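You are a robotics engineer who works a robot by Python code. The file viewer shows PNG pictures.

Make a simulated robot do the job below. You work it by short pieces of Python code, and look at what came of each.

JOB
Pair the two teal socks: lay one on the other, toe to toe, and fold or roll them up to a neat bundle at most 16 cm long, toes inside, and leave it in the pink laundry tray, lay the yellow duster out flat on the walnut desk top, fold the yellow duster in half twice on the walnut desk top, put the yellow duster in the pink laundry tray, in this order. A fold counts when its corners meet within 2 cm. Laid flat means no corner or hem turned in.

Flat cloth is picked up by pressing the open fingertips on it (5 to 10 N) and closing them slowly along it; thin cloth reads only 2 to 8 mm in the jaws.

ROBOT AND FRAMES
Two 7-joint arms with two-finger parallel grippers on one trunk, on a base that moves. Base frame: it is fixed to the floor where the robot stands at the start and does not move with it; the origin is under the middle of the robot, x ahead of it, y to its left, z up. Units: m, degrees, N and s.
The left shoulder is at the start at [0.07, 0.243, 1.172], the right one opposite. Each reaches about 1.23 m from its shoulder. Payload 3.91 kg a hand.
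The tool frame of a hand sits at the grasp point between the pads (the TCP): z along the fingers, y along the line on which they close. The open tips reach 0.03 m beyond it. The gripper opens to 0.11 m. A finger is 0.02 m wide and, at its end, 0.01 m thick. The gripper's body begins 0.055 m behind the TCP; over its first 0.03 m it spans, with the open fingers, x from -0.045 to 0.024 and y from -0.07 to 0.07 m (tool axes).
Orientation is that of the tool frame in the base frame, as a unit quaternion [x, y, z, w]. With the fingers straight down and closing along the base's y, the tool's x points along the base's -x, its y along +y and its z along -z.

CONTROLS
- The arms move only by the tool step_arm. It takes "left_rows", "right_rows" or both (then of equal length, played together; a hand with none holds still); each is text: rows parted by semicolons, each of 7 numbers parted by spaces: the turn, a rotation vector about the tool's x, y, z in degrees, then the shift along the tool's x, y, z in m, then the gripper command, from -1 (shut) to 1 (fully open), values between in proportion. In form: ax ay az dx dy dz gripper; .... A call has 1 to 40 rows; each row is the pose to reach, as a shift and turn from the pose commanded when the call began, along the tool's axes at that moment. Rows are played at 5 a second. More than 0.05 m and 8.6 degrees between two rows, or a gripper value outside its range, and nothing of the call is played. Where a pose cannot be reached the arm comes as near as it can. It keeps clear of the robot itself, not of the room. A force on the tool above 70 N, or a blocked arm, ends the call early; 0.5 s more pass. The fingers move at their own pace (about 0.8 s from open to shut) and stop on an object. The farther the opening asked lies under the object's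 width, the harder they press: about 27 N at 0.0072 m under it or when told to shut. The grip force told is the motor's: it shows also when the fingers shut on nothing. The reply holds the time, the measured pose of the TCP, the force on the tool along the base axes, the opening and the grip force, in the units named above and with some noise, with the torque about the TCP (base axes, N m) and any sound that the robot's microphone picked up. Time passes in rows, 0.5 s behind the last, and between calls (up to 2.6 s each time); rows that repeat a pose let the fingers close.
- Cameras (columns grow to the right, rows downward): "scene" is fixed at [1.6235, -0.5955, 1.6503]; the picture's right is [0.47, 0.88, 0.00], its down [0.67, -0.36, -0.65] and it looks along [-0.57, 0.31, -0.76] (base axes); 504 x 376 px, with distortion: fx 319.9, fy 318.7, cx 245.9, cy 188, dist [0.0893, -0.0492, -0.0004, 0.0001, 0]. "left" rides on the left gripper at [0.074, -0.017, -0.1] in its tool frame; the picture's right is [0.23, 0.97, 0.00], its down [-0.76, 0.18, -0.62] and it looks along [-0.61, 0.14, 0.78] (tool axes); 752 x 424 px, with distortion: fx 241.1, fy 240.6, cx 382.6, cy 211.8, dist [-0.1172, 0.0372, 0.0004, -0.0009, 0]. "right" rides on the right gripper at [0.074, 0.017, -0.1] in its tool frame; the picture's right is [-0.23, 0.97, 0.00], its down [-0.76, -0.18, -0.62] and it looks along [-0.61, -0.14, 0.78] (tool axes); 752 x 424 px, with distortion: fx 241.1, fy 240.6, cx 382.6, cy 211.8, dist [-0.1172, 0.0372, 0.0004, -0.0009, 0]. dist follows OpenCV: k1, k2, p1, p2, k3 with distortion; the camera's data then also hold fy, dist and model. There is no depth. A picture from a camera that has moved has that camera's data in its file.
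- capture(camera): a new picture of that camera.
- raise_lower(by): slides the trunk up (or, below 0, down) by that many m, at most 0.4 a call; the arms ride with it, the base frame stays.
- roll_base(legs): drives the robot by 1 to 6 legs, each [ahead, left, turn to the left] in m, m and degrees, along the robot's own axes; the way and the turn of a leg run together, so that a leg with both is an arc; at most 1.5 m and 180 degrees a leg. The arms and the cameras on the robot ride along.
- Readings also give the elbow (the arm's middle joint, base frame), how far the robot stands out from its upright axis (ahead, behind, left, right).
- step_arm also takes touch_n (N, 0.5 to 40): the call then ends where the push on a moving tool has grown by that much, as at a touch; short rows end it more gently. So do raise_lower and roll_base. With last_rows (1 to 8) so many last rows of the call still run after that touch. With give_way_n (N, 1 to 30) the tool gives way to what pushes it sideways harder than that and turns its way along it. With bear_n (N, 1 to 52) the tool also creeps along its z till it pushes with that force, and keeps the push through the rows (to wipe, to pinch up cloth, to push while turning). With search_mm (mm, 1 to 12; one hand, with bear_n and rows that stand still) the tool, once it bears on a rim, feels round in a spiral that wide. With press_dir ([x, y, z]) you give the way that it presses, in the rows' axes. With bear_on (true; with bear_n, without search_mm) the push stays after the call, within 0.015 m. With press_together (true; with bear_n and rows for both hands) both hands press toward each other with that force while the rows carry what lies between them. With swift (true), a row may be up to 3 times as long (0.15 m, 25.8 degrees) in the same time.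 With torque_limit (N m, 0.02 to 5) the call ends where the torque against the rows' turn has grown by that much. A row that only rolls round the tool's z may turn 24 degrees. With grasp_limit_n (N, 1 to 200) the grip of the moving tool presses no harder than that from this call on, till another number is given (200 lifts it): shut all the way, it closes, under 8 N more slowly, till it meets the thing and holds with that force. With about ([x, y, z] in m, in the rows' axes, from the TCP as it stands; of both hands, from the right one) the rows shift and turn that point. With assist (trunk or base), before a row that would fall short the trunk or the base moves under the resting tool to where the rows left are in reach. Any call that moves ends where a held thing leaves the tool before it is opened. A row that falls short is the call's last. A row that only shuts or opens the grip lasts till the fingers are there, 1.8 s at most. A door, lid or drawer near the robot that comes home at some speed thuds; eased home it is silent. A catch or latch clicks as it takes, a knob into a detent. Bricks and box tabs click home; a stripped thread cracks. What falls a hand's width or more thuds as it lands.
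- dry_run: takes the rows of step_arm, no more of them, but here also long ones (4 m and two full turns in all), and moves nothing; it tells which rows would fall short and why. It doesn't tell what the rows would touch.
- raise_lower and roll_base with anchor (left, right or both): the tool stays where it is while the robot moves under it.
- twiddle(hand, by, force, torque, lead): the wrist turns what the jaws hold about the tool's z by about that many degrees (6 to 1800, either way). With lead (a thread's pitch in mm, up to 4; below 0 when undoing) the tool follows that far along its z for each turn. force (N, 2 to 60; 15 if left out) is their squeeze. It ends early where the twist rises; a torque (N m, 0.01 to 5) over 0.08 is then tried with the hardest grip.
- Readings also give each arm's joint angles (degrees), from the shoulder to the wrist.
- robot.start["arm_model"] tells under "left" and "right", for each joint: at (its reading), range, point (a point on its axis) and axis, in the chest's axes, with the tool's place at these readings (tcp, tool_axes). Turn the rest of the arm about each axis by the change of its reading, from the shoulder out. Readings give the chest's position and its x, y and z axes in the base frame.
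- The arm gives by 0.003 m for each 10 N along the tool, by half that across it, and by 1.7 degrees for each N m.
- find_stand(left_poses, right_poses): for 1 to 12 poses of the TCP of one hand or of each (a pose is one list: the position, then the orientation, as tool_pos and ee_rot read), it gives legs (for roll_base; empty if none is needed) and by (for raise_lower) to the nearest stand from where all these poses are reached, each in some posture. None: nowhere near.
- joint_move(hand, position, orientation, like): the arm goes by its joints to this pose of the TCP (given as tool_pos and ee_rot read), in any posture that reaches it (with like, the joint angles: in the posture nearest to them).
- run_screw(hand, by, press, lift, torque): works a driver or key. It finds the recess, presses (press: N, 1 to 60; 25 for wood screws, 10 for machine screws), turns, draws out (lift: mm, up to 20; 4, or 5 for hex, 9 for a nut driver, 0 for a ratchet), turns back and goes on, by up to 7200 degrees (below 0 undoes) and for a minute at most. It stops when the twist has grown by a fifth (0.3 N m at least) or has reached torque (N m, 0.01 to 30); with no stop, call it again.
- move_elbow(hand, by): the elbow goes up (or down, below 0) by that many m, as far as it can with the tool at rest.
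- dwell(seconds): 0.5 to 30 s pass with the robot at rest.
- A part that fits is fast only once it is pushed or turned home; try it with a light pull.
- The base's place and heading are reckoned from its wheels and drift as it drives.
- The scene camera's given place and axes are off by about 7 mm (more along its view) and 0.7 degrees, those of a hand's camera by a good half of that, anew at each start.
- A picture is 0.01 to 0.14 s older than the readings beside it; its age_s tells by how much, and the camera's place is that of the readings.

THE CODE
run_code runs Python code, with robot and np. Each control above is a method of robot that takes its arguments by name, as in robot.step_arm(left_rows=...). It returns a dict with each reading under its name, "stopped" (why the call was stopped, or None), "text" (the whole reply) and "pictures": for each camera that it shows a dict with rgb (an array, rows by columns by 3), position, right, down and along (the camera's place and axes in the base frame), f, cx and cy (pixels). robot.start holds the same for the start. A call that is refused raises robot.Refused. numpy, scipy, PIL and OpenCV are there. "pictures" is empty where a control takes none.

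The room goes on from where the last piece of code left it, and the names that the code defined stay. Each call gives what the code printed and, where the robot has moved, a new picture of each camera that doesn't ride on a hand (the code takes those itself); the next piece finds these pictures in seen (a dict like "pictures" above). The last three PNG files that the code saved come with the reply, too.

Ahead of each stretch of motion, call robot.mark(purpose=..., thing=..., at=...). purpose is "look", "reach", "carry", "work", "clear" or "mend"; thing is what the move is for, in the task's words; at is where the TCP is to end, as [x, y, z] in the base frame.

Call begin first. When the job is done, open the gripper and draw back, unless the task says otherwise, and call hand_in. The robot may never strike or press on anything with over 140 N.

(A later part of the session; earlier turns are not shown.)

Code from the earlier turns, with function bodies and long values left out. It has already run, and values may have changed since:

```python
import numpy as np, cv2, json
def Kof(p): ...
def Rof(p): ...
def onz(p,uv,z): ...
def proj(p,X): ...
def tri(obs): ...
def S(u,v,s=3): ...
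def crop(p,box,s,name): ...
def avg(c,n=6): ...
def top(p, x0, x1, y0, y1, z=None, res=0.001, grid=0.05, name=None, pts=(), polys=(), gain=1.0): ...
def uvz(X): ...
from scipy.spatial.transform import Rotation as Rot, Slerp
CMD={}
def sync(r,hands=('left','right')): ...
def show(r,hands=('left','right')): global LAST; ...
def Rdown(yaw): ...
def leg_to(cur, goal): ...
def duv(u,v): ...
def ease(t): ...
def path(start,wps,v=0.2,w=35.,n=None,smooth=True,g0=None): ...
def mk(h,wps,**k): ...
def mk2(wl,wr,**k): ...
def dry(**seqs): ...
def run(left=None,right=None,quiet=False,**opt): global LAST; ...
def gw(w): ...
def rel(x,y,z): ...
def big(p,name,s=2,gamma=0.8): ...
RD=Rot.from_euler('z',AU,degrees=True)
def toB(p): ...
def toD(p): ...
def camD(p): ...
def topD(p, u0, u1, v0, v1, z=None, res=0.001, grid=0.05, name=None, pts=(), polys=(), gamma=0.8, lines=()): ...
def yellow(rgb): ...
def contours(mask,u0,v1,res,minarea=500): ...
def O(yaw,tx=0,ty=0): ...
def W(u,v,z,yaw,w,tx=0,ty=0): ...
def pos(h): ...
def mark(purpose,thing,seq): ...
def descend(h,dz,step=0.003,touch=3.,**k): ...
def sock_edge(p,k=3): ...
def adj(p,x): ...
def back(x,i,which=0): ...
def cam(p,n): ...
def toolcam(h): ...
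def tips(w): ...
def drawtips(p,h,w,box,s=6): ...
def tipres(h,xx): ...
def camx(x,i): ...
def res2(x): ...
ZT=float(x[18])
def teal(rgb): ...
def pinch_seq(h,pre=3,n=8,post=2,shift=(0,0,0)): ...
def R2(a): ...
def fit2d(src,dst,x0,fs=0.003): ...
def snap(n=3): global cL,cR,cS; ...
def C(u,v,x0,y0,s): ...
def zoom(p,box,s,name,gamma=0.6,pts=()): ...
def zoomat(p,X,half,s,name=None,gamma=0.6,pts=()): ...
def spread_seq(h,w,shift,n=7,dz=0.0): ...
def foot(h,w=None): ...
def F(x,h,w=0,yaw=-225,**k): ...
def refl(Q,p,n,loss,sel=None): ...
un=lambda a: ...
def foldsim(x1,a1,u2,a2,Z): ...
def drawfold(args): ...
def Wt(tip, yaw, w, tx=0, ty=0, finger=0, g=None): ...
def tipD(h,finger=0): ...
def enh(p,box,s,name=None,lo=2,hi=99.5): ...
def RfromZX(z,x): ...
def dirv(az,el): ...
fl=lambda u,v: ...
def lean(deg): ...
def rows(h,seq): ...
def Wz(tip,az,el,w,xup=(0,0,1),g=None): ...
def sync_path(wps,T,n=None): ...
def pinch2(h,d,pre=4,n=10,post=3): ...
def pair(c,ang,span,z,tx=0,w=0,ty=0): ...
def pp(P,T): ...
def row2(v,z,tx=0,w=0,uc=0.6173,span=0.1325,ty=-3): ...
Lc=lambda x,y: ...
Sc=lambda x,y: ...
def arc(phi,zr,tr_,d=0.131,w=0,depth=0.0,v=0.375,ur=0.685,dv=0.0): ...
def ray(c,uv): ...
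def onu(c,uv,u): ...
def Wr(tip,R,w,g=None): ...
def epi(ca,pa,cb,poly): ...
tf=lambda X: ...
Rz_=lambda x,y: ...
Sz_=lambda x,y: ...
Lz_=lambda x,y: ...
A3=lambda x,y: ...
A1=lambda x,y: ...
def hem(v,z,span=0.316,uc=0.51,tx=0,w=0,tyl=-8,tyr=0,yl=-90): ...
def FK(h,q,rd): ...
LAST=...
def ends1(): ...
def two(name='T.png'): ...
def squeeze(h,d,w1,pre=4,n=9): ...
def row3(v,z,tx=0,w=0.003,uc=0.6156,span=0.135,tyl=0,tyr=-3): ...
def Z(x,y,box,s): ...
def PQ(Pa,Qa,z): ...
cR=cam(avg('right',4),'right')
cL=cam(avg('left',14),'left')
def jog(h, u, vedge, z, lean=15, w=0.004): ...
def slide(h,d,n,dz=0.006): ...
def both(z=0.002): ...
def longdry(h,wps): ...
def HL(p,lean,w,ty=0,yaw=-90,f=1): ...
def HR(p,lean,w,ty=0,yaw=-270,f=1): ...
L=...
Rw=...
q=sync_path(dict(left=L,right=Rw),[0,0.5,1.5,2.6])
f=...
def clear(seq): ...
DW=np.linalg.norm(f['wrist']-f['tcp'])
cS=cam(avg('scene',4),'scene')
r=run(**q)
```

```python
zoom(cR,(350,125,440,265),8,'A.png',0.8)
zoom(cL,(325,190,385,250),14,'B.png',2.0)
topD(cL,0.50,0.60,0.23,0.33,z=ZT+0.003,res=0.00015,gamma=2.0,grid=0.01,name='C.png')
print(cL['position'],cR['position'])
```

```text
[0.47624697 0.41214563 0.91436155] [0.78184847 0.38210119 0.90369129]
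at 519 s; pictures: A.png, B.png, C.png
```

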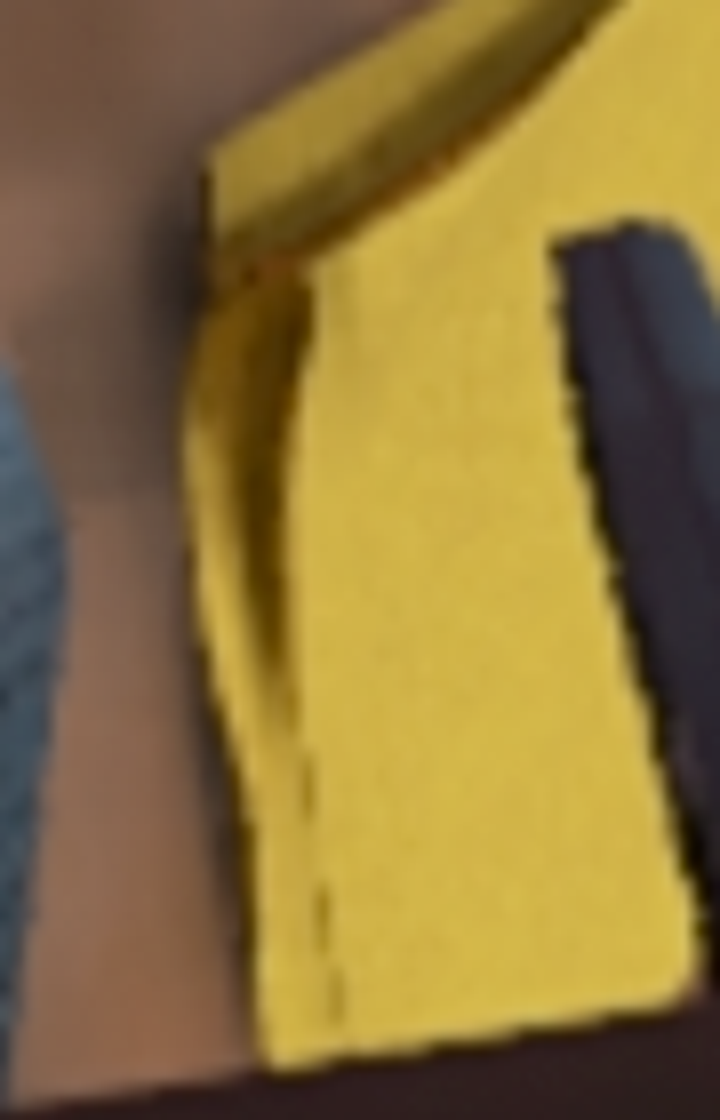

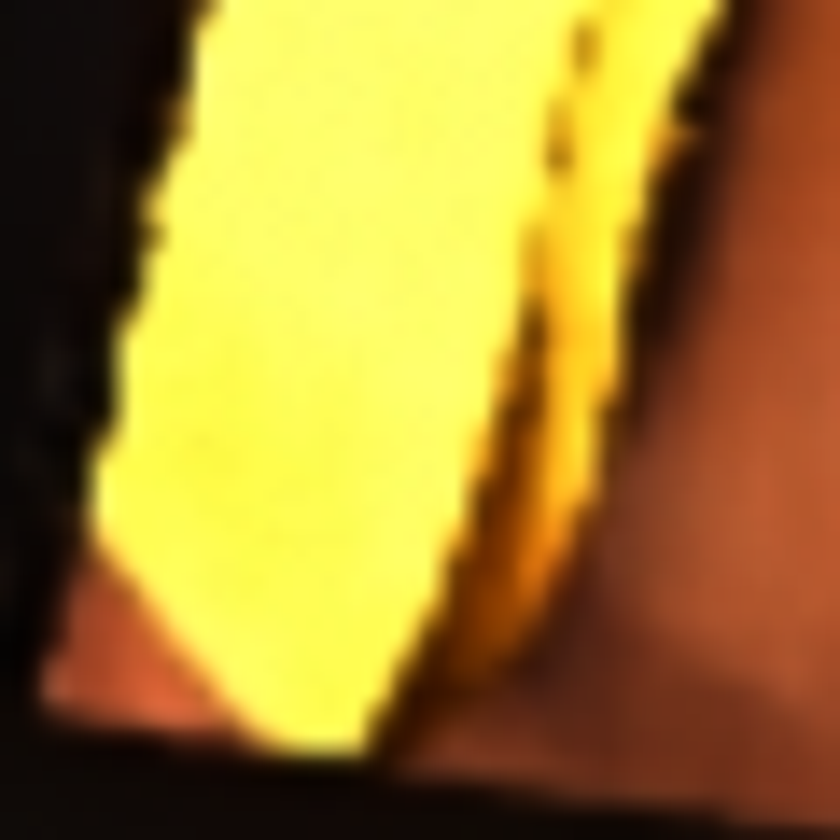

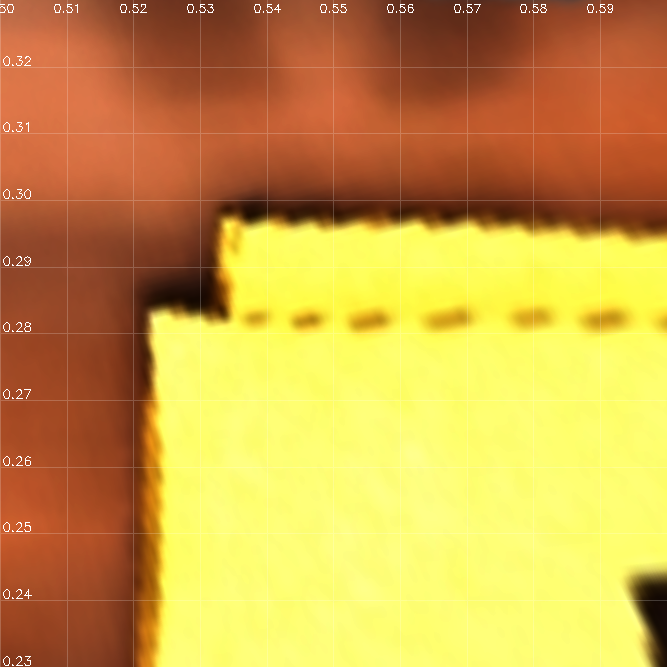

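```python
def onv(p,uv,v):
    d=ray(p,uv); o=np.array(p['position']); return o+d*((v-o[1])/d[:,1:2])
bA=(350,125)
for nm,xy,vs in (('crease',(310,262),(0.278,0.282,0.286)),('L2a',(240,270),(0.28,0.284,0.288)),('L2b',(205,315),(0.28,0.284,0.288)),('L2c',(185,400),(0.284,0.288,0.291)),('L2d',(205,630),(0.286,0.29,0.293)),('L1a',(295,450),(0.28,0.283)),('L1b',(297,700),(0.28,0.283)),('bot',(210,150),(0.27,0.274))):
    print(nm,[np.round(onv(cR,[Z(*xy,bA,8)],v)[0]-[0,0,ZT],4).tolist() for v in vs])
bB=(325,190)
print(tri([(cR,Z(310,262,bA,8)),(cL,Z(330,790,bB,14))]))
print(tri([(cR,Z(205,315,bA,8)),(cL,Z(520,650,bB,14))]))
```

```text
crease [[0.6999, 0.278, 0.0169], [0.703, 0.282, 0.021], [0.7062, 0.286, 0.025]]
L2a [[0.6984, 0.28, 0.0101], [0.7017, 0.284, 0.0145], [0.705, 0.288, 0.0189]]
L2b [[0.6922, 0.28, 0.0043], [0.6957, 0.284, 0.0089], [0.6992, 0.288, 0.0135]]
L2c [[0.6849, 0.284, 0.0036], [0.6889, 0.288, 0.0084], [0.6919, 0.291, 0.012]]
L2d [[0.6567, 0.286, 0.0009], [0.662, 0.29, 0.0059], [0.6659, 0.293, 0.0097]]
L1a [[0.6798, 0.28, 0.0128], [0.6828, 0.283, 0.016]]
L1b [[0.6446, 0.28, 0.0059], [0.6486, 0.283, 0.0093]]
bot [[0.7029, 0.27, -0.0017], [0.7057, 0.274, 0.0027]]
(array([0.69991133, 0.27775406, 0.79855606]), [0.00040973545008251715, 0.00040973545008247546])
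(array([0.69066466, 0.27917466, 0.78261999]), [0.0012936310914108998, 0.0012936310914107615])
at 519 s; pictures: none, as the robot has not moved
```

```python
def CR(p,w,lean=30,yaw=-180): return Wt(p,yaw,w,tx=lean,finger=1)
sync(LAST,('right',))
p0,R0=CMD['right']; end=CR([0.713,0.268,ZT+0.013],0.036)
Rm=Slerp([0,1],Rot.concatenate([R0,end[1]]))
w1=Wr([0.703,0.292,ZT+0.05],Rm(0.45),0.038); w2=Wr([0.704,0.270,ZT+0.046],Rm(0.92),0.036)
q=sync_path(dict(right=[w1,w2,end]),[0,1.3,2.6,3.3])
dry(**q); print(clear(q['right'])[:,:2].T)
def minsep(seqR,poseL):
    pts=np.array([[x,y,z] for x in np.linspace(-0.045,0.024,4) for y in np.linspace(-0.07,0.07,7) for z in (-0.055,-0.085,-0.115)]+[[0.09,y,z] for y in(-.03,.03) for z in(-0.09,-0.12)])
    B=poseL[0]+poseL[1].apply(pts)
    return np.round([np.min(np.linalg.norm((p+R.apply(pts))[:,None]-B[None],axis=2)) for p,R,g in seqR],3)
print(minsep(q['right'],CMD['left']))
```

```text
DRY every row is in reach
[[0.037 0.045 0.057 0.069 0.081 0.092 0.101 0.11  0.117 0.12  0.113 0.107
  0.1   0.093 0.088 0.081 0.071 0.064 0.061]
 [0.009 0.013 0.019 0.025 0.031 0.035 0.039 0.042 0.044 0.045 0.041 0.039
  0.036 0.034 0.032 0.026 0.017 0.011 0.008]]
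[0.053 0.048 0.044 0.043 0.04  0.039 0.041 0.044 0.05  0.061 0.073 0.083
 0.089 0.095 0.098 0.1   0.102 0.104 0.105]
at 519 s; pictures: scene
```

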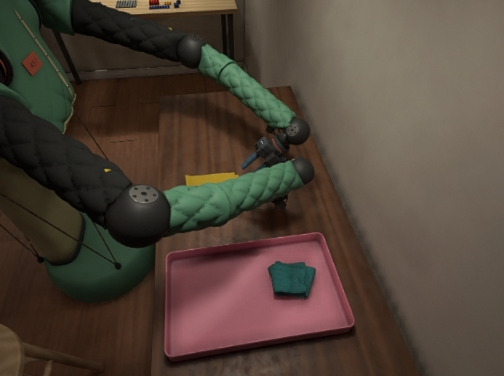

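```python
mark('mend','yellow duster top half',q['right'])
r=run(**q); print(tipD('right',1)-[0,0,ZT],tipD('right',-1)-[0,0,ZT],toD(np.array(r['right_elbow'])))
snap(6)
zoom(cR,(310,110,460,260),7,'R.png',0.7); zoom(cL,(300,170,400,260),10,'L.png',1.5); zoomat(cS,[0.68,0.24,ZT],60,8,'S.png',0.8)
```

```text
t 523.0 stopped: None | base [0.4954, -0.8486, 71.3]
  right [1.0692, -0.3191, 0.8306] F [-0.4, -1.1, -0.2] w 0.0362 g 0.0 q [72.1, 69.3, -93.1, 106.9, -75.7, 55.3, 28.0] elb [1.2878, -0.8165, 1.1572]
   ["right joints allow a turn about the tool's z of: [150.0, -200.0]", 'stops so far: 1']
[0.71430693 0.26994722 0.01428654] [0.68291942 0.26990595 0.03232158] [ 1.08339736 -0.12826379  1.1572    ]
at 523 s; pictures: scene, R.png, L.png, S.png
```

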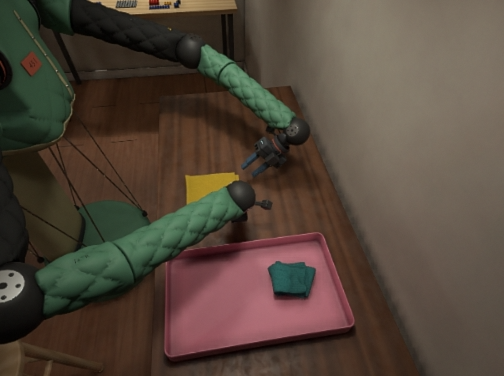

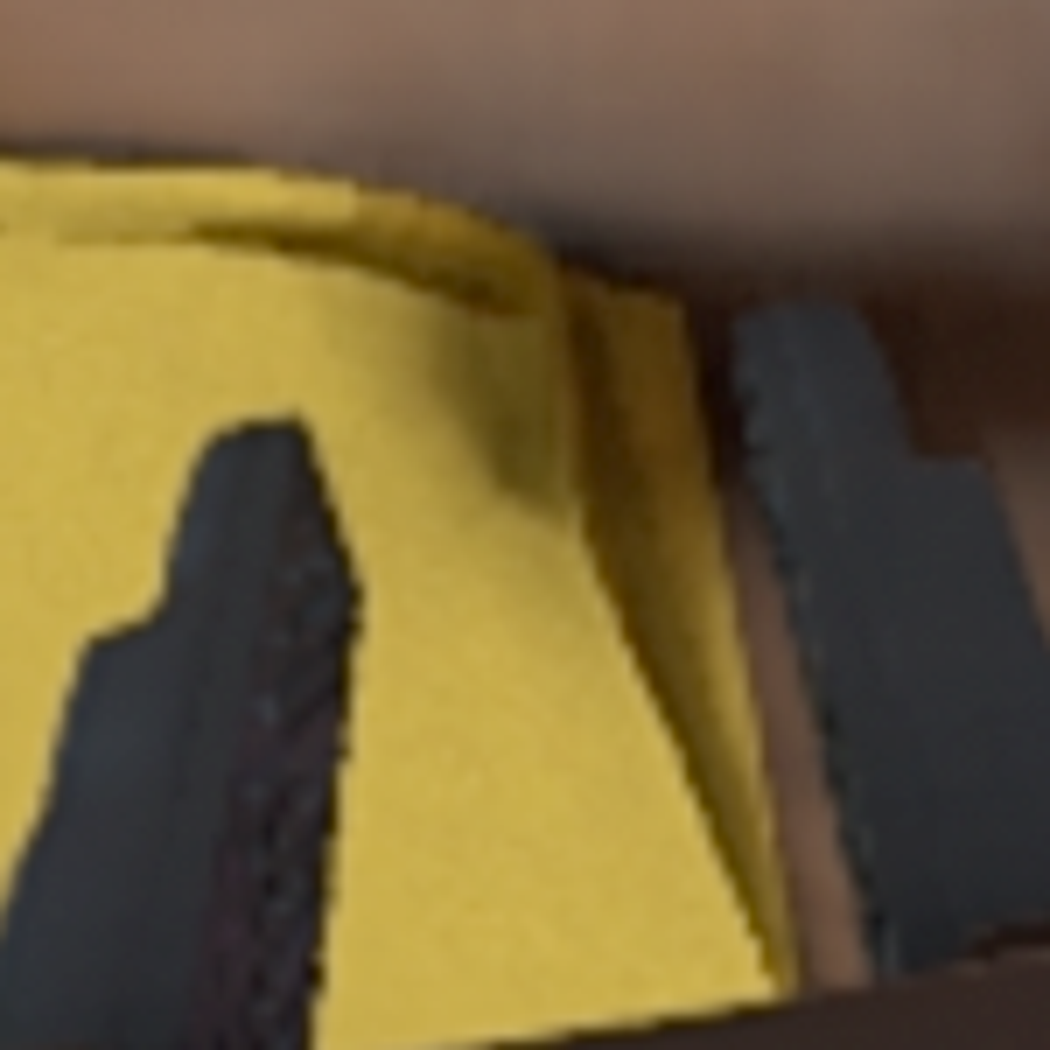

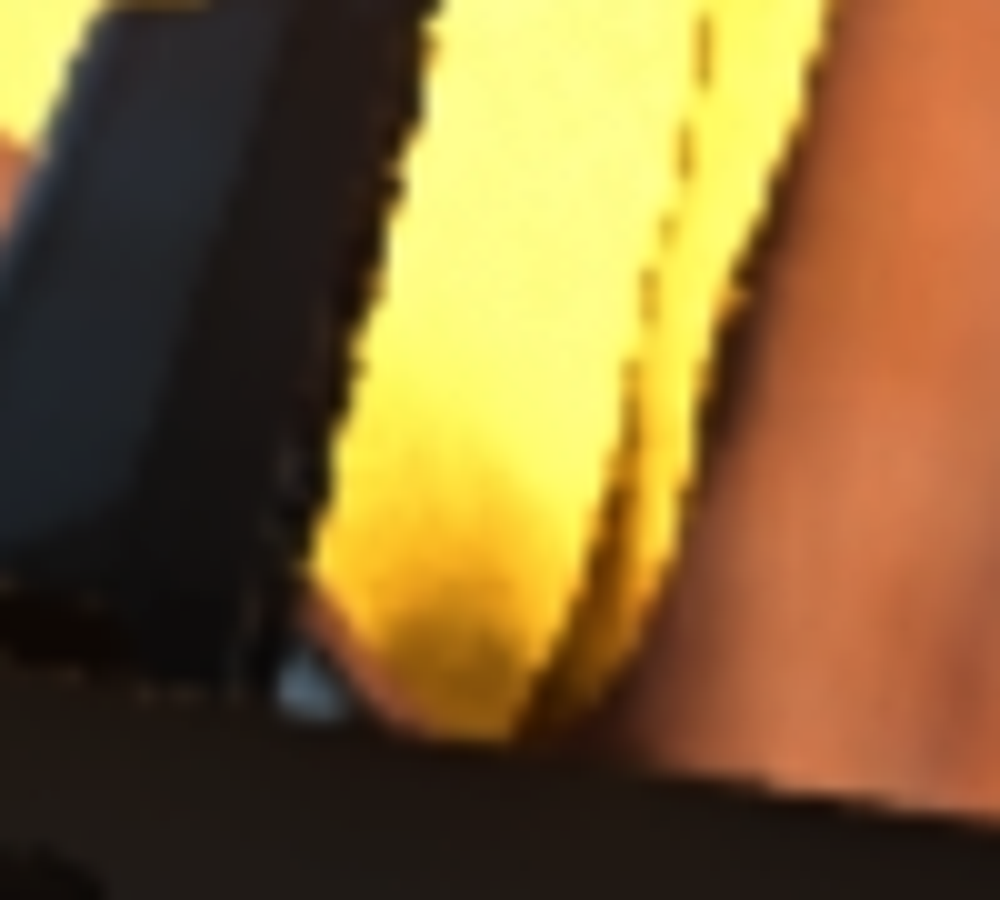

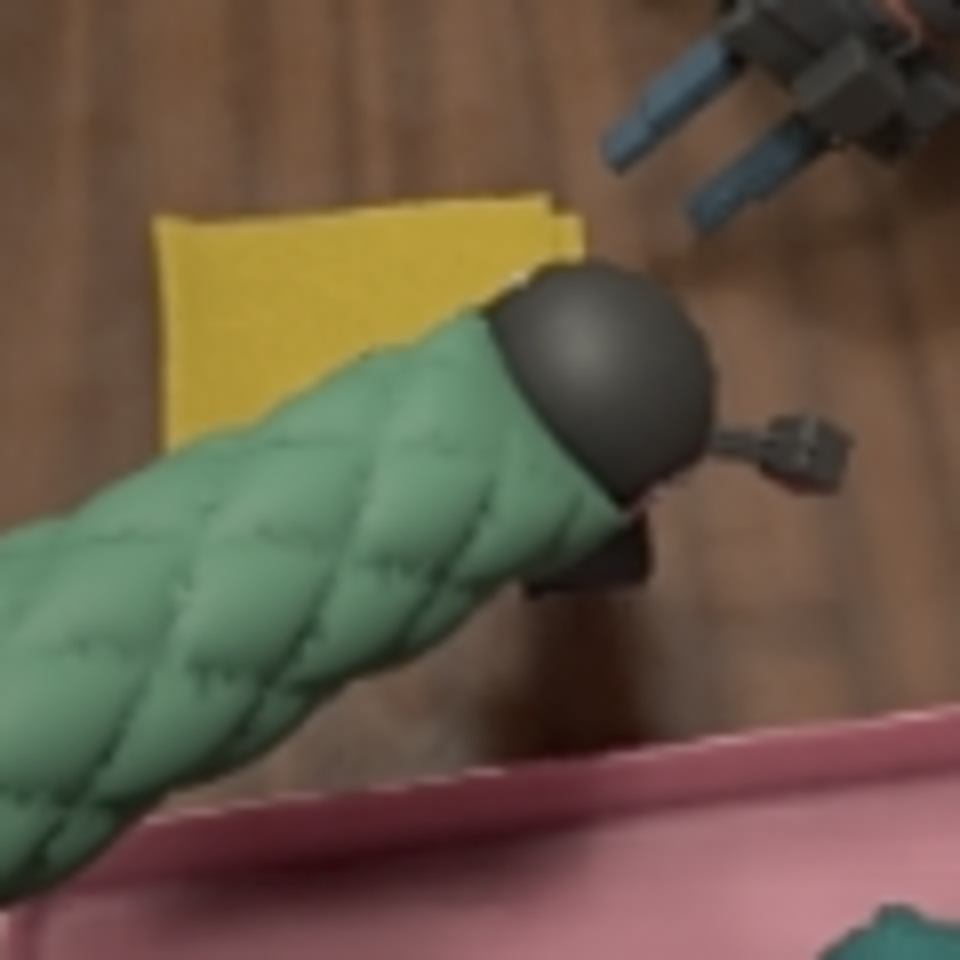

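```python
for xy in ((555,320),(560,270),(580,400)): print(np.round(onv(cR,[Z(*xy,(310,110),7)],0.281)[0]-[0,0,ZT],4))
print(np.round(onv(cR,[Z(680,297,(310,110),7)],0.272)[0]-[0,0,ZT],4))
ws=[0.036,0.031,0.025,0.019,0.013,0.007,0.0]
us=[0.712,0.709,0.705,0.701,0.697,0.694,0.6925]
zs=[0.0112,0.0102,0.0098,0.0098,0.0098,0.0098,0.0098]
seq=[CR([u,0.268,ZT+z],w) for u,z,w in zip(us,zs,ws)]
seq=seq+[(seq[-1][0],seq[-1][1],-1.0)]
mark('mend','yellow duster top half',seq)
r=run(right=seq); print(tipD('right',1)-[0,0,ZT])
snap(4)
zoom(cR,(310,110,460,260),7,'R.png',0.7); zoom(cL,(260,30,420,260),4,'L.png',1.5)
```

```text
[0.7022 0.281  0.0152]
[0.6976 0.281  0.0058]
[0.7114 0.281  0.028 ]
[ 0.7024  0.272  -0.0066]
t 524.8 stopped: None | base [0.4954, -0.8486, 71.3]
  right [1.0635, -0.3178, 0.8173] F [0.0, 0.6, 0.6] w 0.0027 g 26.0 q [71.0, 68.6, -93.2, 106.4, -75.7, 54.4, 27.8] elb [1.2849, -0.8115, 1.1529]
   ["right joints allow a turn about the tool's z of: [150.0, -200.0]", 'stops so far: 1']
[0.6937957  0.26914805 0.00942315]
at 525 s; pictures: scene, R.png, L.png
```

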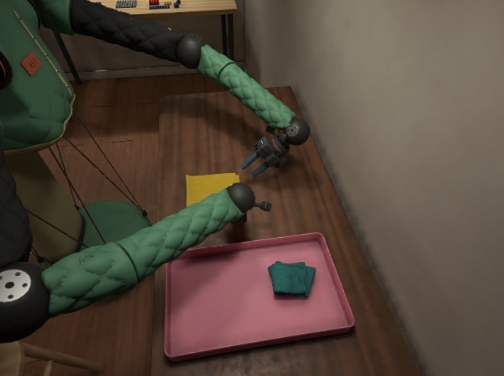

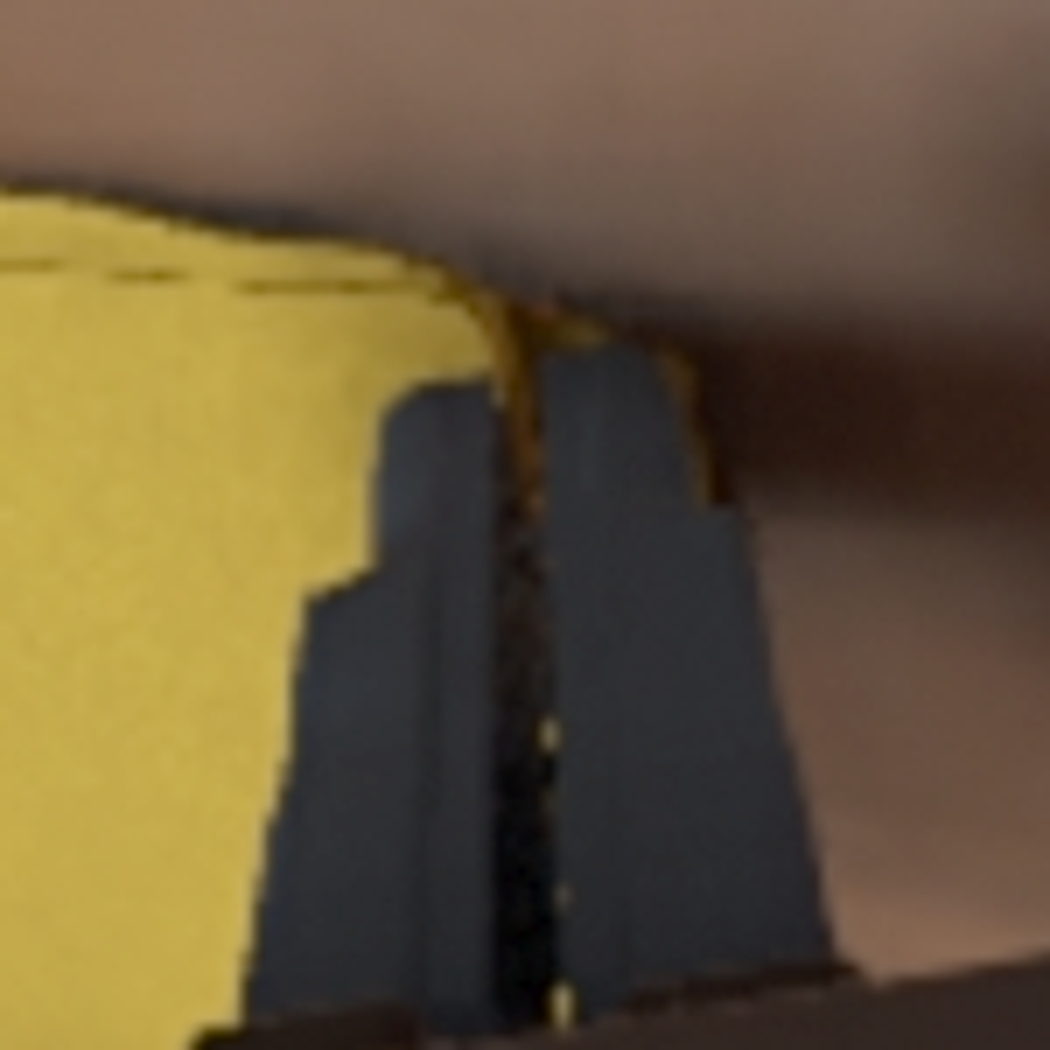

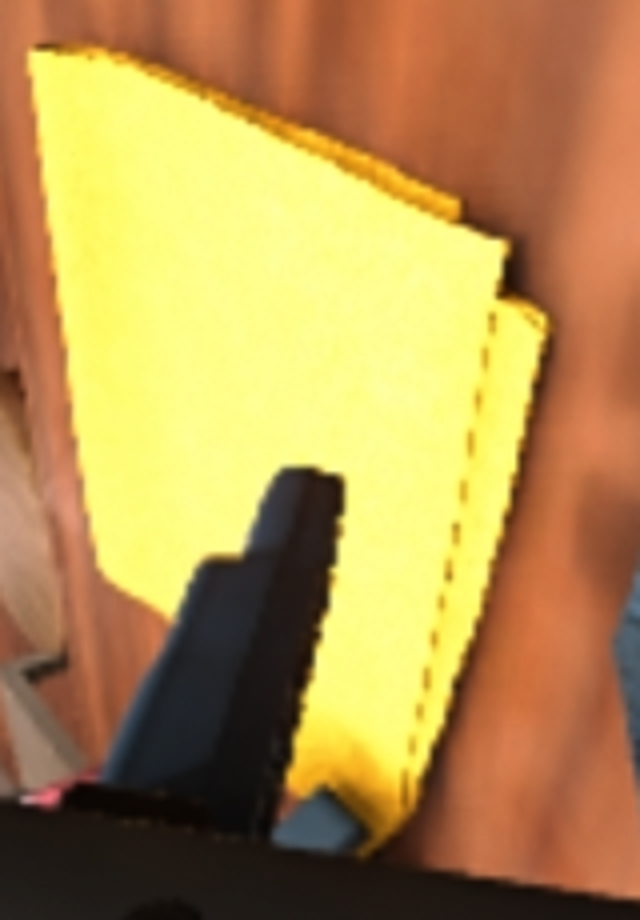

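```python
def CRr(tip,roll,lean=30):
    R=O(-180,tx=lean)*Rot.from_euler('z',-roll,degrees=True); return (toB(tip)-R.apply([0,0,0.03]),R,-1.0)
seq=mk('right',[CRr([0.691,0.266,ZT+0.04],8),CRr([0.688,0.251,ZT+0.075],22)],v=0.06)
print(minsep(seq,CMD['left']))
mark('mend','yellow duster top half',seq)
r=run(right=seq); print(tipD('right')-[0,0,ZT])
snap(4)
big(cR,'R.png',2,0.7); big(cL,'L.png',2,1.3); zoomat(cS,[0.62,0.22,ZT],60,8,'S.png',0.8)
```

```text
[0.103 0.102 0.101 0.103 0.108 0.116 0.118 0.119]
t 526.7 stopped: None | base [0.4954, -0.8486, 71.3]
  right [1.0544, -0.332, 0.8809] F [0.0, -0.7, -0.9] w 0.0025 g 25.7 q [73.0, 71.5, -89.5, 111.6, -75.7, 59.1, 9.8] elb [1.2866, -0.8344, 1.1708]
   ["right joints allow a turn about the tool's z of: [160.0, -180.0]", 'stops so far: 1']
[0.68885187 0.25265871 0.0736145 ]
at 527 s; pictures: scene, R.png, L.png, S.png
```

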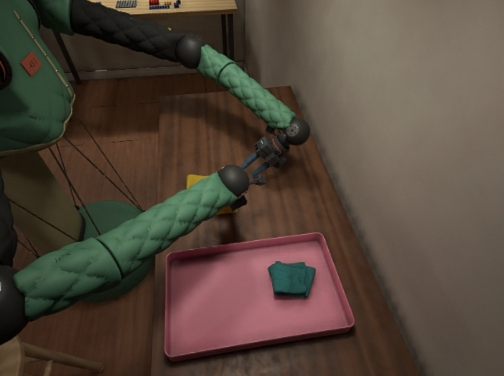

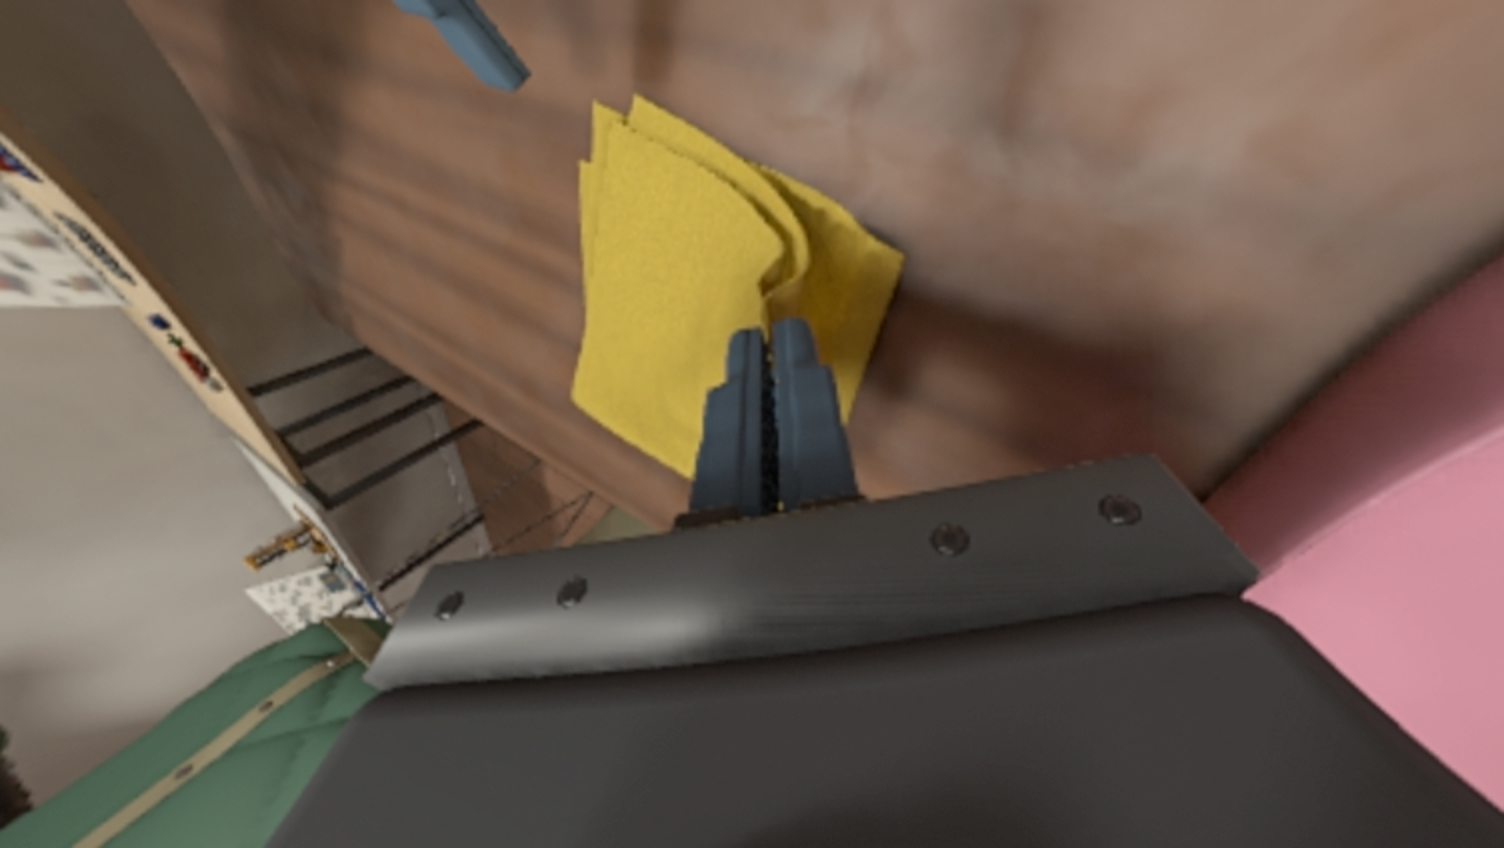

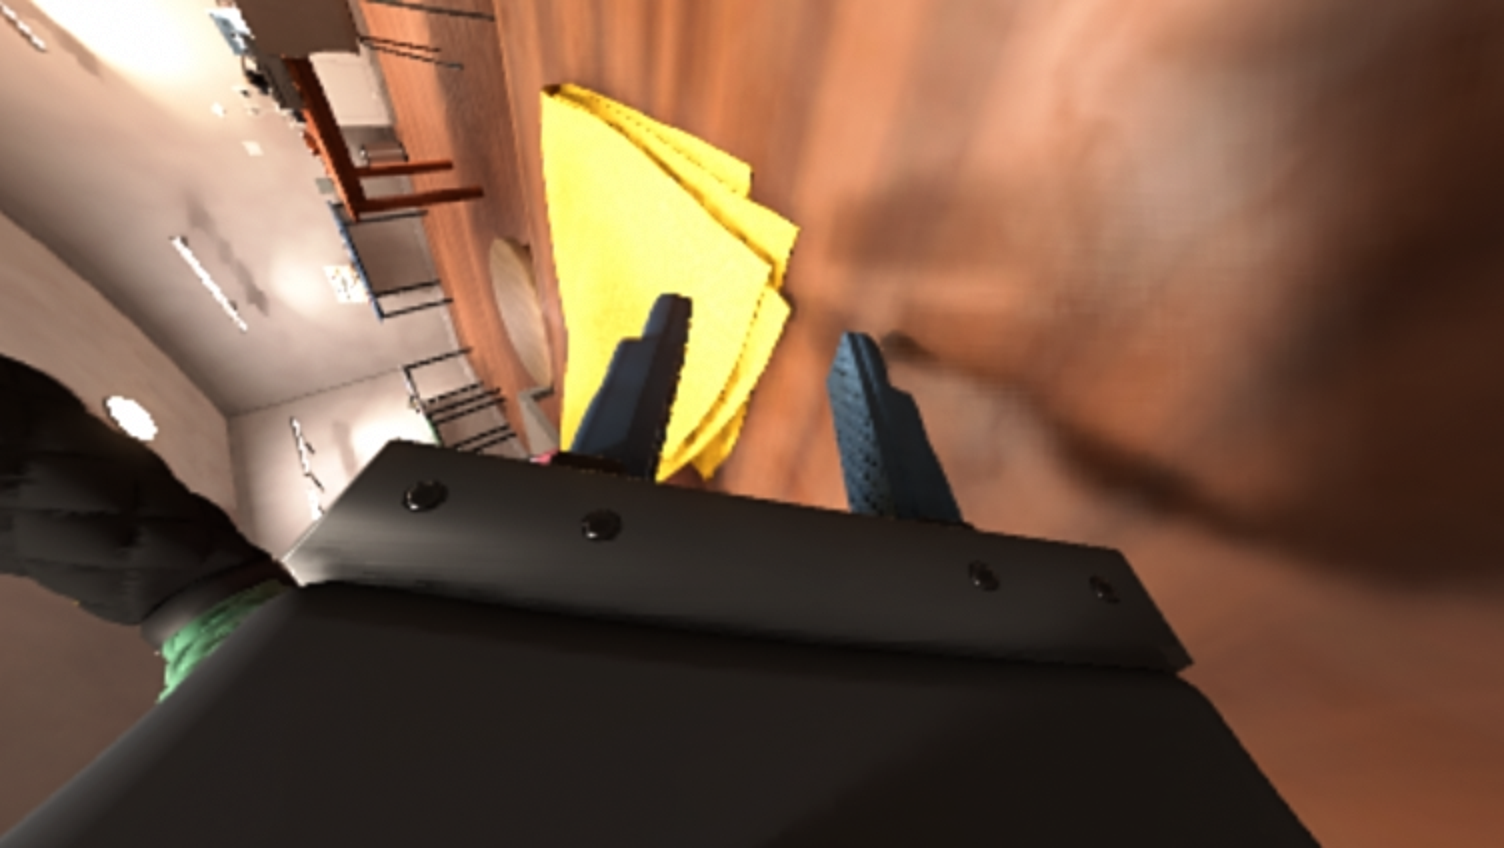

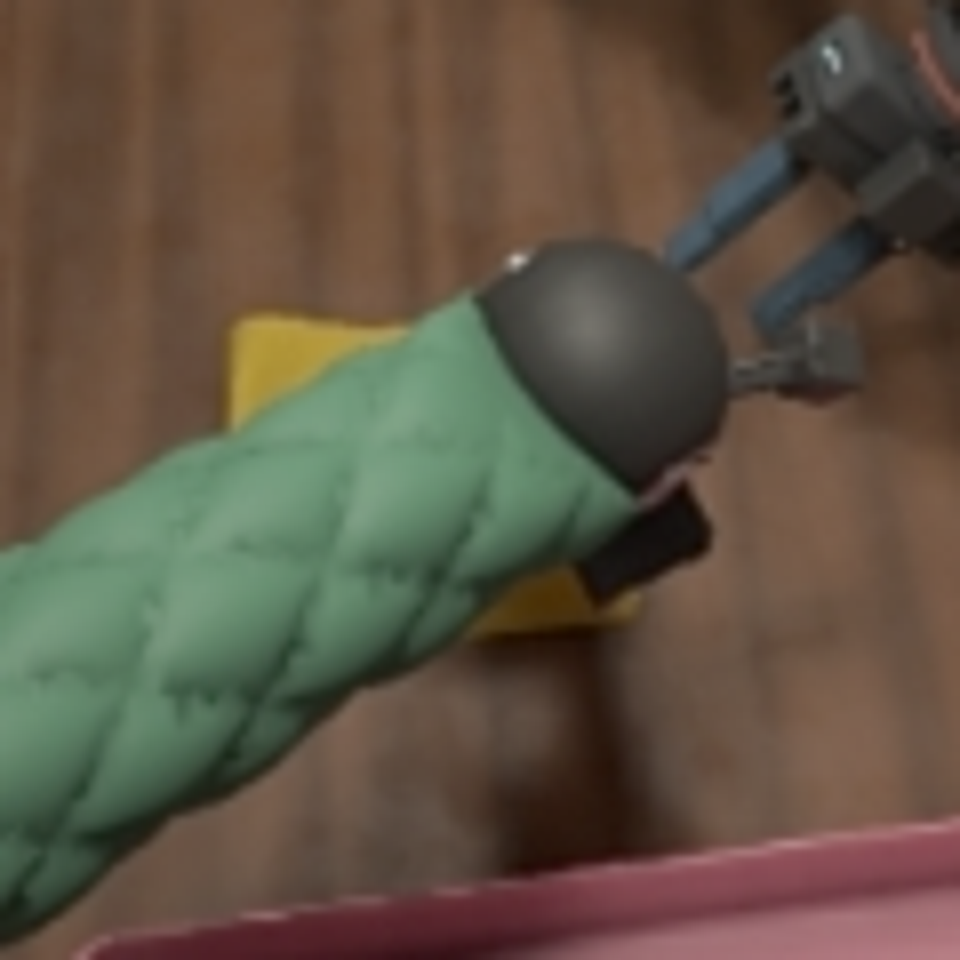

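```python
bR=(275,35,465,215); bL=(315,70,415,245)
zoom(cR,bR,6,'R.png',0.8); zoom(cL,bL,6,'L.png',2.2)
print(cR['position'],cL['position'])
```

```text
[0.74259623 0.32776851 0.97382603] [0.47716199 0.41225247 0.9122605 ]
at 527 s; pictures: R.png, L.png
```

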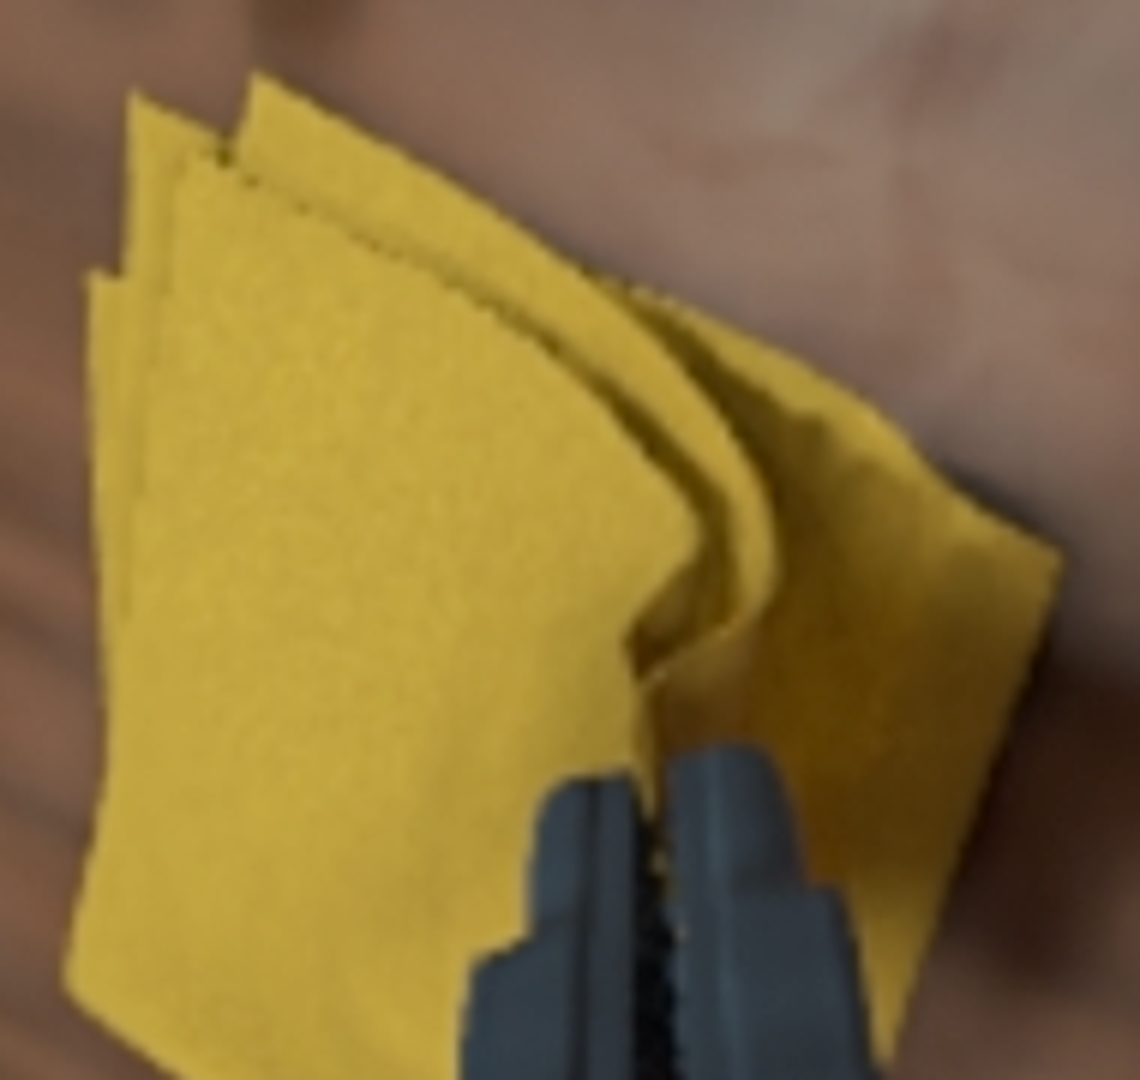

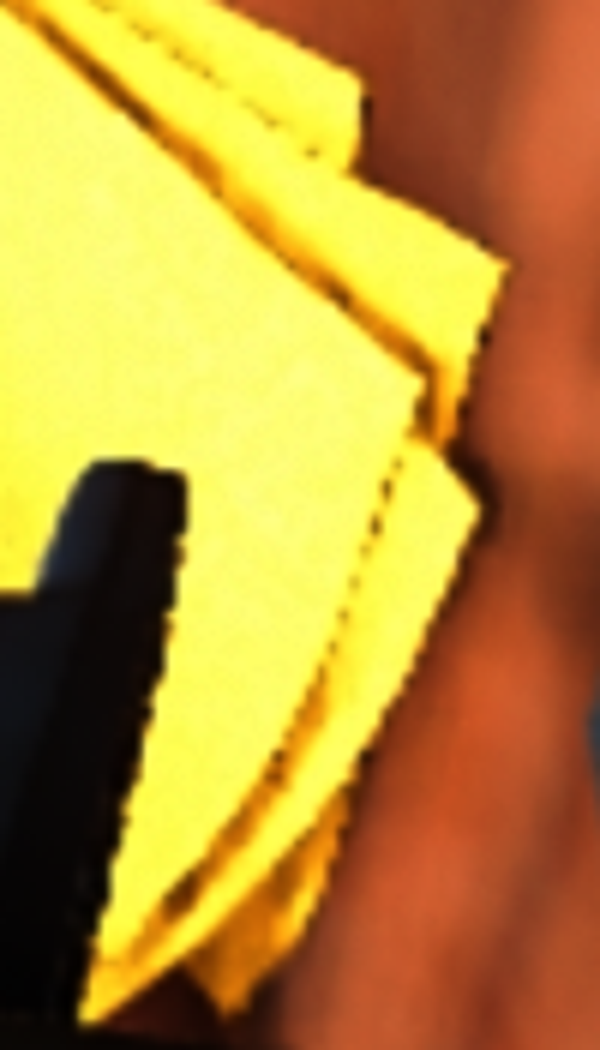

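```python
def T2(a,b): 
    X,e=tri([(cR,Z(*a,bR,6)),(cL,Z(*b,bL,6))]); return np.round(X-[0,0,ZT],4),np.round(e[0],4)
print('L4',T2((88,268),(362,78))); print('L3',T2((132,88),(512,265))); print('L2',T2((255,68),(483,510))); print('L1',T2((190,145),(424,380))); print('botcrease',T2((1065,560),(230,1018)))
def curve(ptsR,ptsL):
    from scipy.interpolate import interp1d
    PL=np.array(ptsL,float); t=np.r_[0,np.cumsum(np.linalg.norm(np.diff(PL,axis=0),axis=1))]; D=interp1d(t,PL,axis=0)(np.linspace(0,t[-1],120))
    for a in ptsR:
        best=min((tri([(cR,Z(*a,bR,6)),(cL,Z(*b,bL,6))]) for b in D),key=lambda x:x[1][0]); print(a,np.round(best[0]-[0,0,ZT],4),round(best[1][0],4))
curve([(255,68),(420,165),(580,270),(650,335),(720,415),(765,490),(777,560)],[(483,510),(420,650),(355,765),(290,845),(190,950),(85,1025)])
print(); curve([(190,145),(370,240),(540,340),(640,440),(700,530)],[(424,380),(375,530),(320,680),(275,770),(180,890),(100,965)])
```

```text
L4 (array([ 0.5265,  0.271 , -0.0011]), np.float64(0.0012))
L3 (array([ 0.5391,  0.3009, -0.0011]), np.float64(0.0009))
L2 (array([0.5685, 0.3075, 0.0024]), np.float64(0.001))
L1 (array([0.5561, 0.2949, 0.0037]), np.float64(0.0013))
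botcrease (array([0.7055, 0.272 , 0.0028]), np.float64(0.0018))
(255, 68) [0.575  0.309  0.0087] 0.0
(420, 165) [0.6067 0.3014 0.0105] 0.0
(580, 270) [ 0.6266  0.2899 -0.0007] 0.0013
(650, 335) [ 0.6353  0.2824 -0.0084] 0.001
(720, 415) [ 0.6474  0.2741 -0.0123] 0.0
(765, 490) [ 0.6394  0.2527 -0.0543] 0.0
(777, 560) [0.6794 0.2719 0.0334] 0.0001

(190, 145) [0.5629 0.297  0.0095] 0.0
(370, 240) [0.5977 0.2899 0.0093] 0.0
(540, 340) [0.6278 0.282  0.0092] 0.0007
(640, 440) [ 0.6406  0.2702 -0.001 ] 0.0002
(700, 530) [ 0.6398  0.2507 -0.0288] 0.0
at 527 s; pictures: none, as the robot has not moved
```

```python
o=np.array(cR['position'])
prev=None
for a in [(255,68),(420,165),(580,270),(650,335),(720,415),(765,490),(777,560),(750,618),(650,688)]:
    d=ray(cR,[Z(*a,bR,6)])[0]; out=[]
    for z in (0.004,0.01,0.02,0.03,0.04,0.05,0.06,0.07):
        X=o+d*((ZT+z-o[2])/d[2]); s=0.108+0.024*(0.70-X[0])/0.14
        out.append(f'{z}:({X[0]:.3f},{X[1]:.3f}) L={np.hypot(X[1]-s,z-0.008):.3f}')
    print(a,' '.join(out))
cS=cam(avg('scene',6),'scene')
```

```text
(255, 68) 0.004:(0.571,0.308) L=0.178 0.01:(0.576,0.309) L=0.180 0.02:(0.585,0.310) L=0.183 0.03:(0.594,0.311) L=0.186 0.04:(0.604,0.312) L=0.190 0.05:(0.613,0.313) L=0.195 0.06:(0.622,0.314) L=0.200 0.07:(0.631,0.315) L=0.205
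(420, 165) 0.004:(0.602,0.300) L=0.176 0.01:(0.606,0.301) L=0.177 0.02:(0.614,0.303) L=0.180 0.03:(0.621,0.304) L=0.184 0.04:(0.629,0.306) L=0.188 0.05:(0.636,0.307) L=0.193 0.06:(0.644,0.309) L=0.198 0.07:(0.651,0.310) L=0.203
(580, 270) 0.004:(0.630,0.292) L=0.172 0.01:(0.634,0.293) L=0.174 0.02:(0.640,0.295) L=0.177 0.03:(0.646,0.297) L=0.181 0.04:(0.652,0.299) L=0.185 0.05:(0.658,0.301) L=0.190 0.06:(0.664,0.303) L=0.195 0.07:(0.670,0.305) L=0.201
(650, 335) 0.004:(0.642,0.286) L=0.168 0.01:(0.646,0.287) L=0.170 0.02:(0.651,0.290) L=0.174 0.03:(0.656,0.292) L=0.178 0.04:(0.662,0.294) L=0.182 0.05:(0.667,0.296) L=0.187 0.06:(0.672,0.298) L=0.193 0.07:(0.678,0.301) L=0.199
(720, 415) 0.004:(0.655,0.278) L=0.163 0.01:(0.658,0.280) L=0.165 0.02:(0.662,0.283) L=0.169 0.03:(0.667,0.285) L=0.173 0.04:(0.672,0.288) L=0.178 0.05:(0.676,0.290) L=0.183 0.06:(0.681,0.293) L=0.189 0.07:(0.686,0.296) L=0.195
(765, 490) 0.004:(0.664,0.270) L=0.156 0.01:(0.666,0.272) L=0.158 0.02:(0.670,0.275) L=0.163 0.03:(0.675,0.278) L=0.167 0.04:(0.679,0.281) L=0.173 0.05:(0.683,0.284) L=0.179 0.06:(0.687,0.287) L=0.185 0.07:(0.691,0.291) L=0.191
(777, 560) 0.004:(0.668,0.262) L=0.148 0.01:(0.670,0.264) L=0.151 0.02:(0.674,0.267) L=0.155 0.03:(0.678,0.271) L=0.160 0.04:(0.682,0.274) L=0.166 0.05:(0.686,0.278) L=0.172 0.06:(0.690,0.281) L=0.179 0.07:(0.694,0.285) L=0.186
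(750, 618) 0.004:(0.665,0.252) L=0.138 0.01:(0.668,0.254) L=0.141 0.02:(0.672,0.259) L=0.146 0.03:(0.676,0.263) L=0.152 0.04:(0.680,0.267) L=0.158 0.05:(0.684,0.271) L=0.165 0.06:(0.688,0.275) L=0.173 0.07:(0.692,0.279) L=0.180
(650, 688) 0.004:(0.651,0.236) L=0.120 0.01:(0.654,0.239) L=0.123 0.02:(0.659,0.244) L=0.129 0.03:(0.664,0.249) L=0.136 0.04:(0.669,0.254) L=0.144 0.05:(0.674,0.258) L=0.152 0.06:(0.678,0.263) L=0.160 0.07:(0.683,0.268) L=0.169
at 527 s; pictures: none, as the robot has not moved
```

```python
def HLr(p,roll,w,lean=47,ty=-3,g=None):
    R=O(-90,tx=lean,ty=ty)*Rot.from_euler('z',roll,degrees=True); return (toB([p[0],p[1],ZT+p[2]])-R.apply([0,w/2,0.03]),R,gw(w) if g is None else g)
t=HLr([0.674,0.262,0.018],45,0.04); print('x,y',np.round((RD.inv()*t[1]).apply(np.eye(3)),2))
sync(LAST,('left',))
q=sync_path(dict(left=[HLr([0.655,0.328,0.021],38,0.04),HLr([0.675,0.298,0.019],45,0.04),HLr([0.674,0.263,0.019],45,0.04)]),[0,1.4,2.0,2.8])
def gp(w=0.11):
    return np.array([[x,y,z] for x in np.linspace(-0.045,0.024,5) for y in np.linspace(-0.07,0.07,9) for z in (-0.055,-0.085,-0.115)]+[[x,y,z] for x in (0.055,0.095) for y in(-.035,0,.035) for z in(-0.085,-0.12)]+[[x,s*(w/2+d),z] for x in(-.01,.01) for s in(-1,1) for d in (0,0.012) for z in np.linspace(-0.05,0.03,9)]+[[0.045*np.cos(a),0.045*np.sin(a),z] for a in np.arange(0,6.2,0.78) for z in(-0.15,-0.19,-0.22)])
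def sep(A,B):
    if not isinstance(B,list): B=[B]*len(A)
    return np.round([np.min(np.linalg.norm((a[0]+a[1].apply(gp((a[2]+1)*0.055)))[:,None]-(b[0]+b[1].apply(gp((b[2]+1)*0.055)))[None],axis=2)) for a,b in zip(A,B)],3)
def low(A): return np.round([(a[0]+a[1].apply(gp((a[2]+1)*0.055)))[:,2].min()-ZT for a in A],3)
print(sep(q['left'],(*CMD['right'],-1))); print(low(q['left'])); dry(**q)
```

```text
x,y [[-0.68  0.48 -0.55]
 [ 0.73  0.48 -0.48]
 [ 0.04 -0.73 -0.68]]
[0.107 0.101 0.094 0.087 0.081 0.077 0.072 0.067 0.06  0.052 0.046 0.04
 0.036 0.032 0.031 0.03 ]
[0.011 0.011 0.01  0.01  0.01  0.01  0.01  0.01  0.009 0.008 0.008 0.008
 0.008 0.008 0.008 0.008]
DRY every row is in reach
at 527 s; pictures: scene
```

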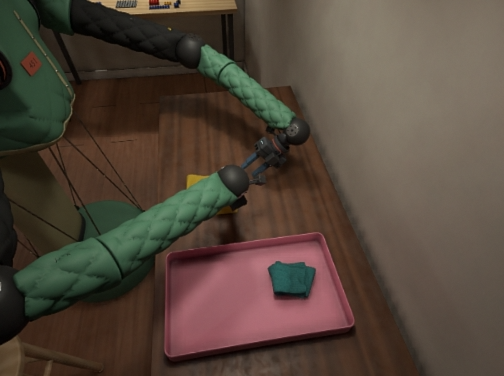

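```python
q=sync_path(dict(left=[HLr([0.65,0.328,0.021],37,0.04),HLr([0.675,0.299,0.019],45,0.04)]),[0,1.3,2.0])
mark('mend','yellow duster top half',q['left'])
r=run(**q); print(tipD('left',1)-[0,0,ZT],toD(np.array(r['left_elbow'])))
snap(4)
bR=(275,35,465,215); zoom(cR,bR,6,'R.png',0.8); big(cL,'L.png',2,1.3); print(cL['position'])
```

```text
t 530.1 stopped: None | base [0.4954, -0.8486, 71.3]
  left [1.03, -0.2602, 0.8316] F [-1.2, 0.2, -0.1] w 0.0404 g 0.0 q [70.3, -12.6, -86.7, 43.5, 111.8, -105.0, -77.8] elb [0.5921, -0.289, 1.0566]
   ["left joints allow a turn about the tool's z of: [90.0, -260.0]", 'stops so far: 1']
[0.67315841 0.30015727 0.02030601] [0.25304007 0.1414796  1.0566    ]
[0.59498363 0.41280335 0.86617152]
at 530 s; pictures: scene, R.png, L.png
```

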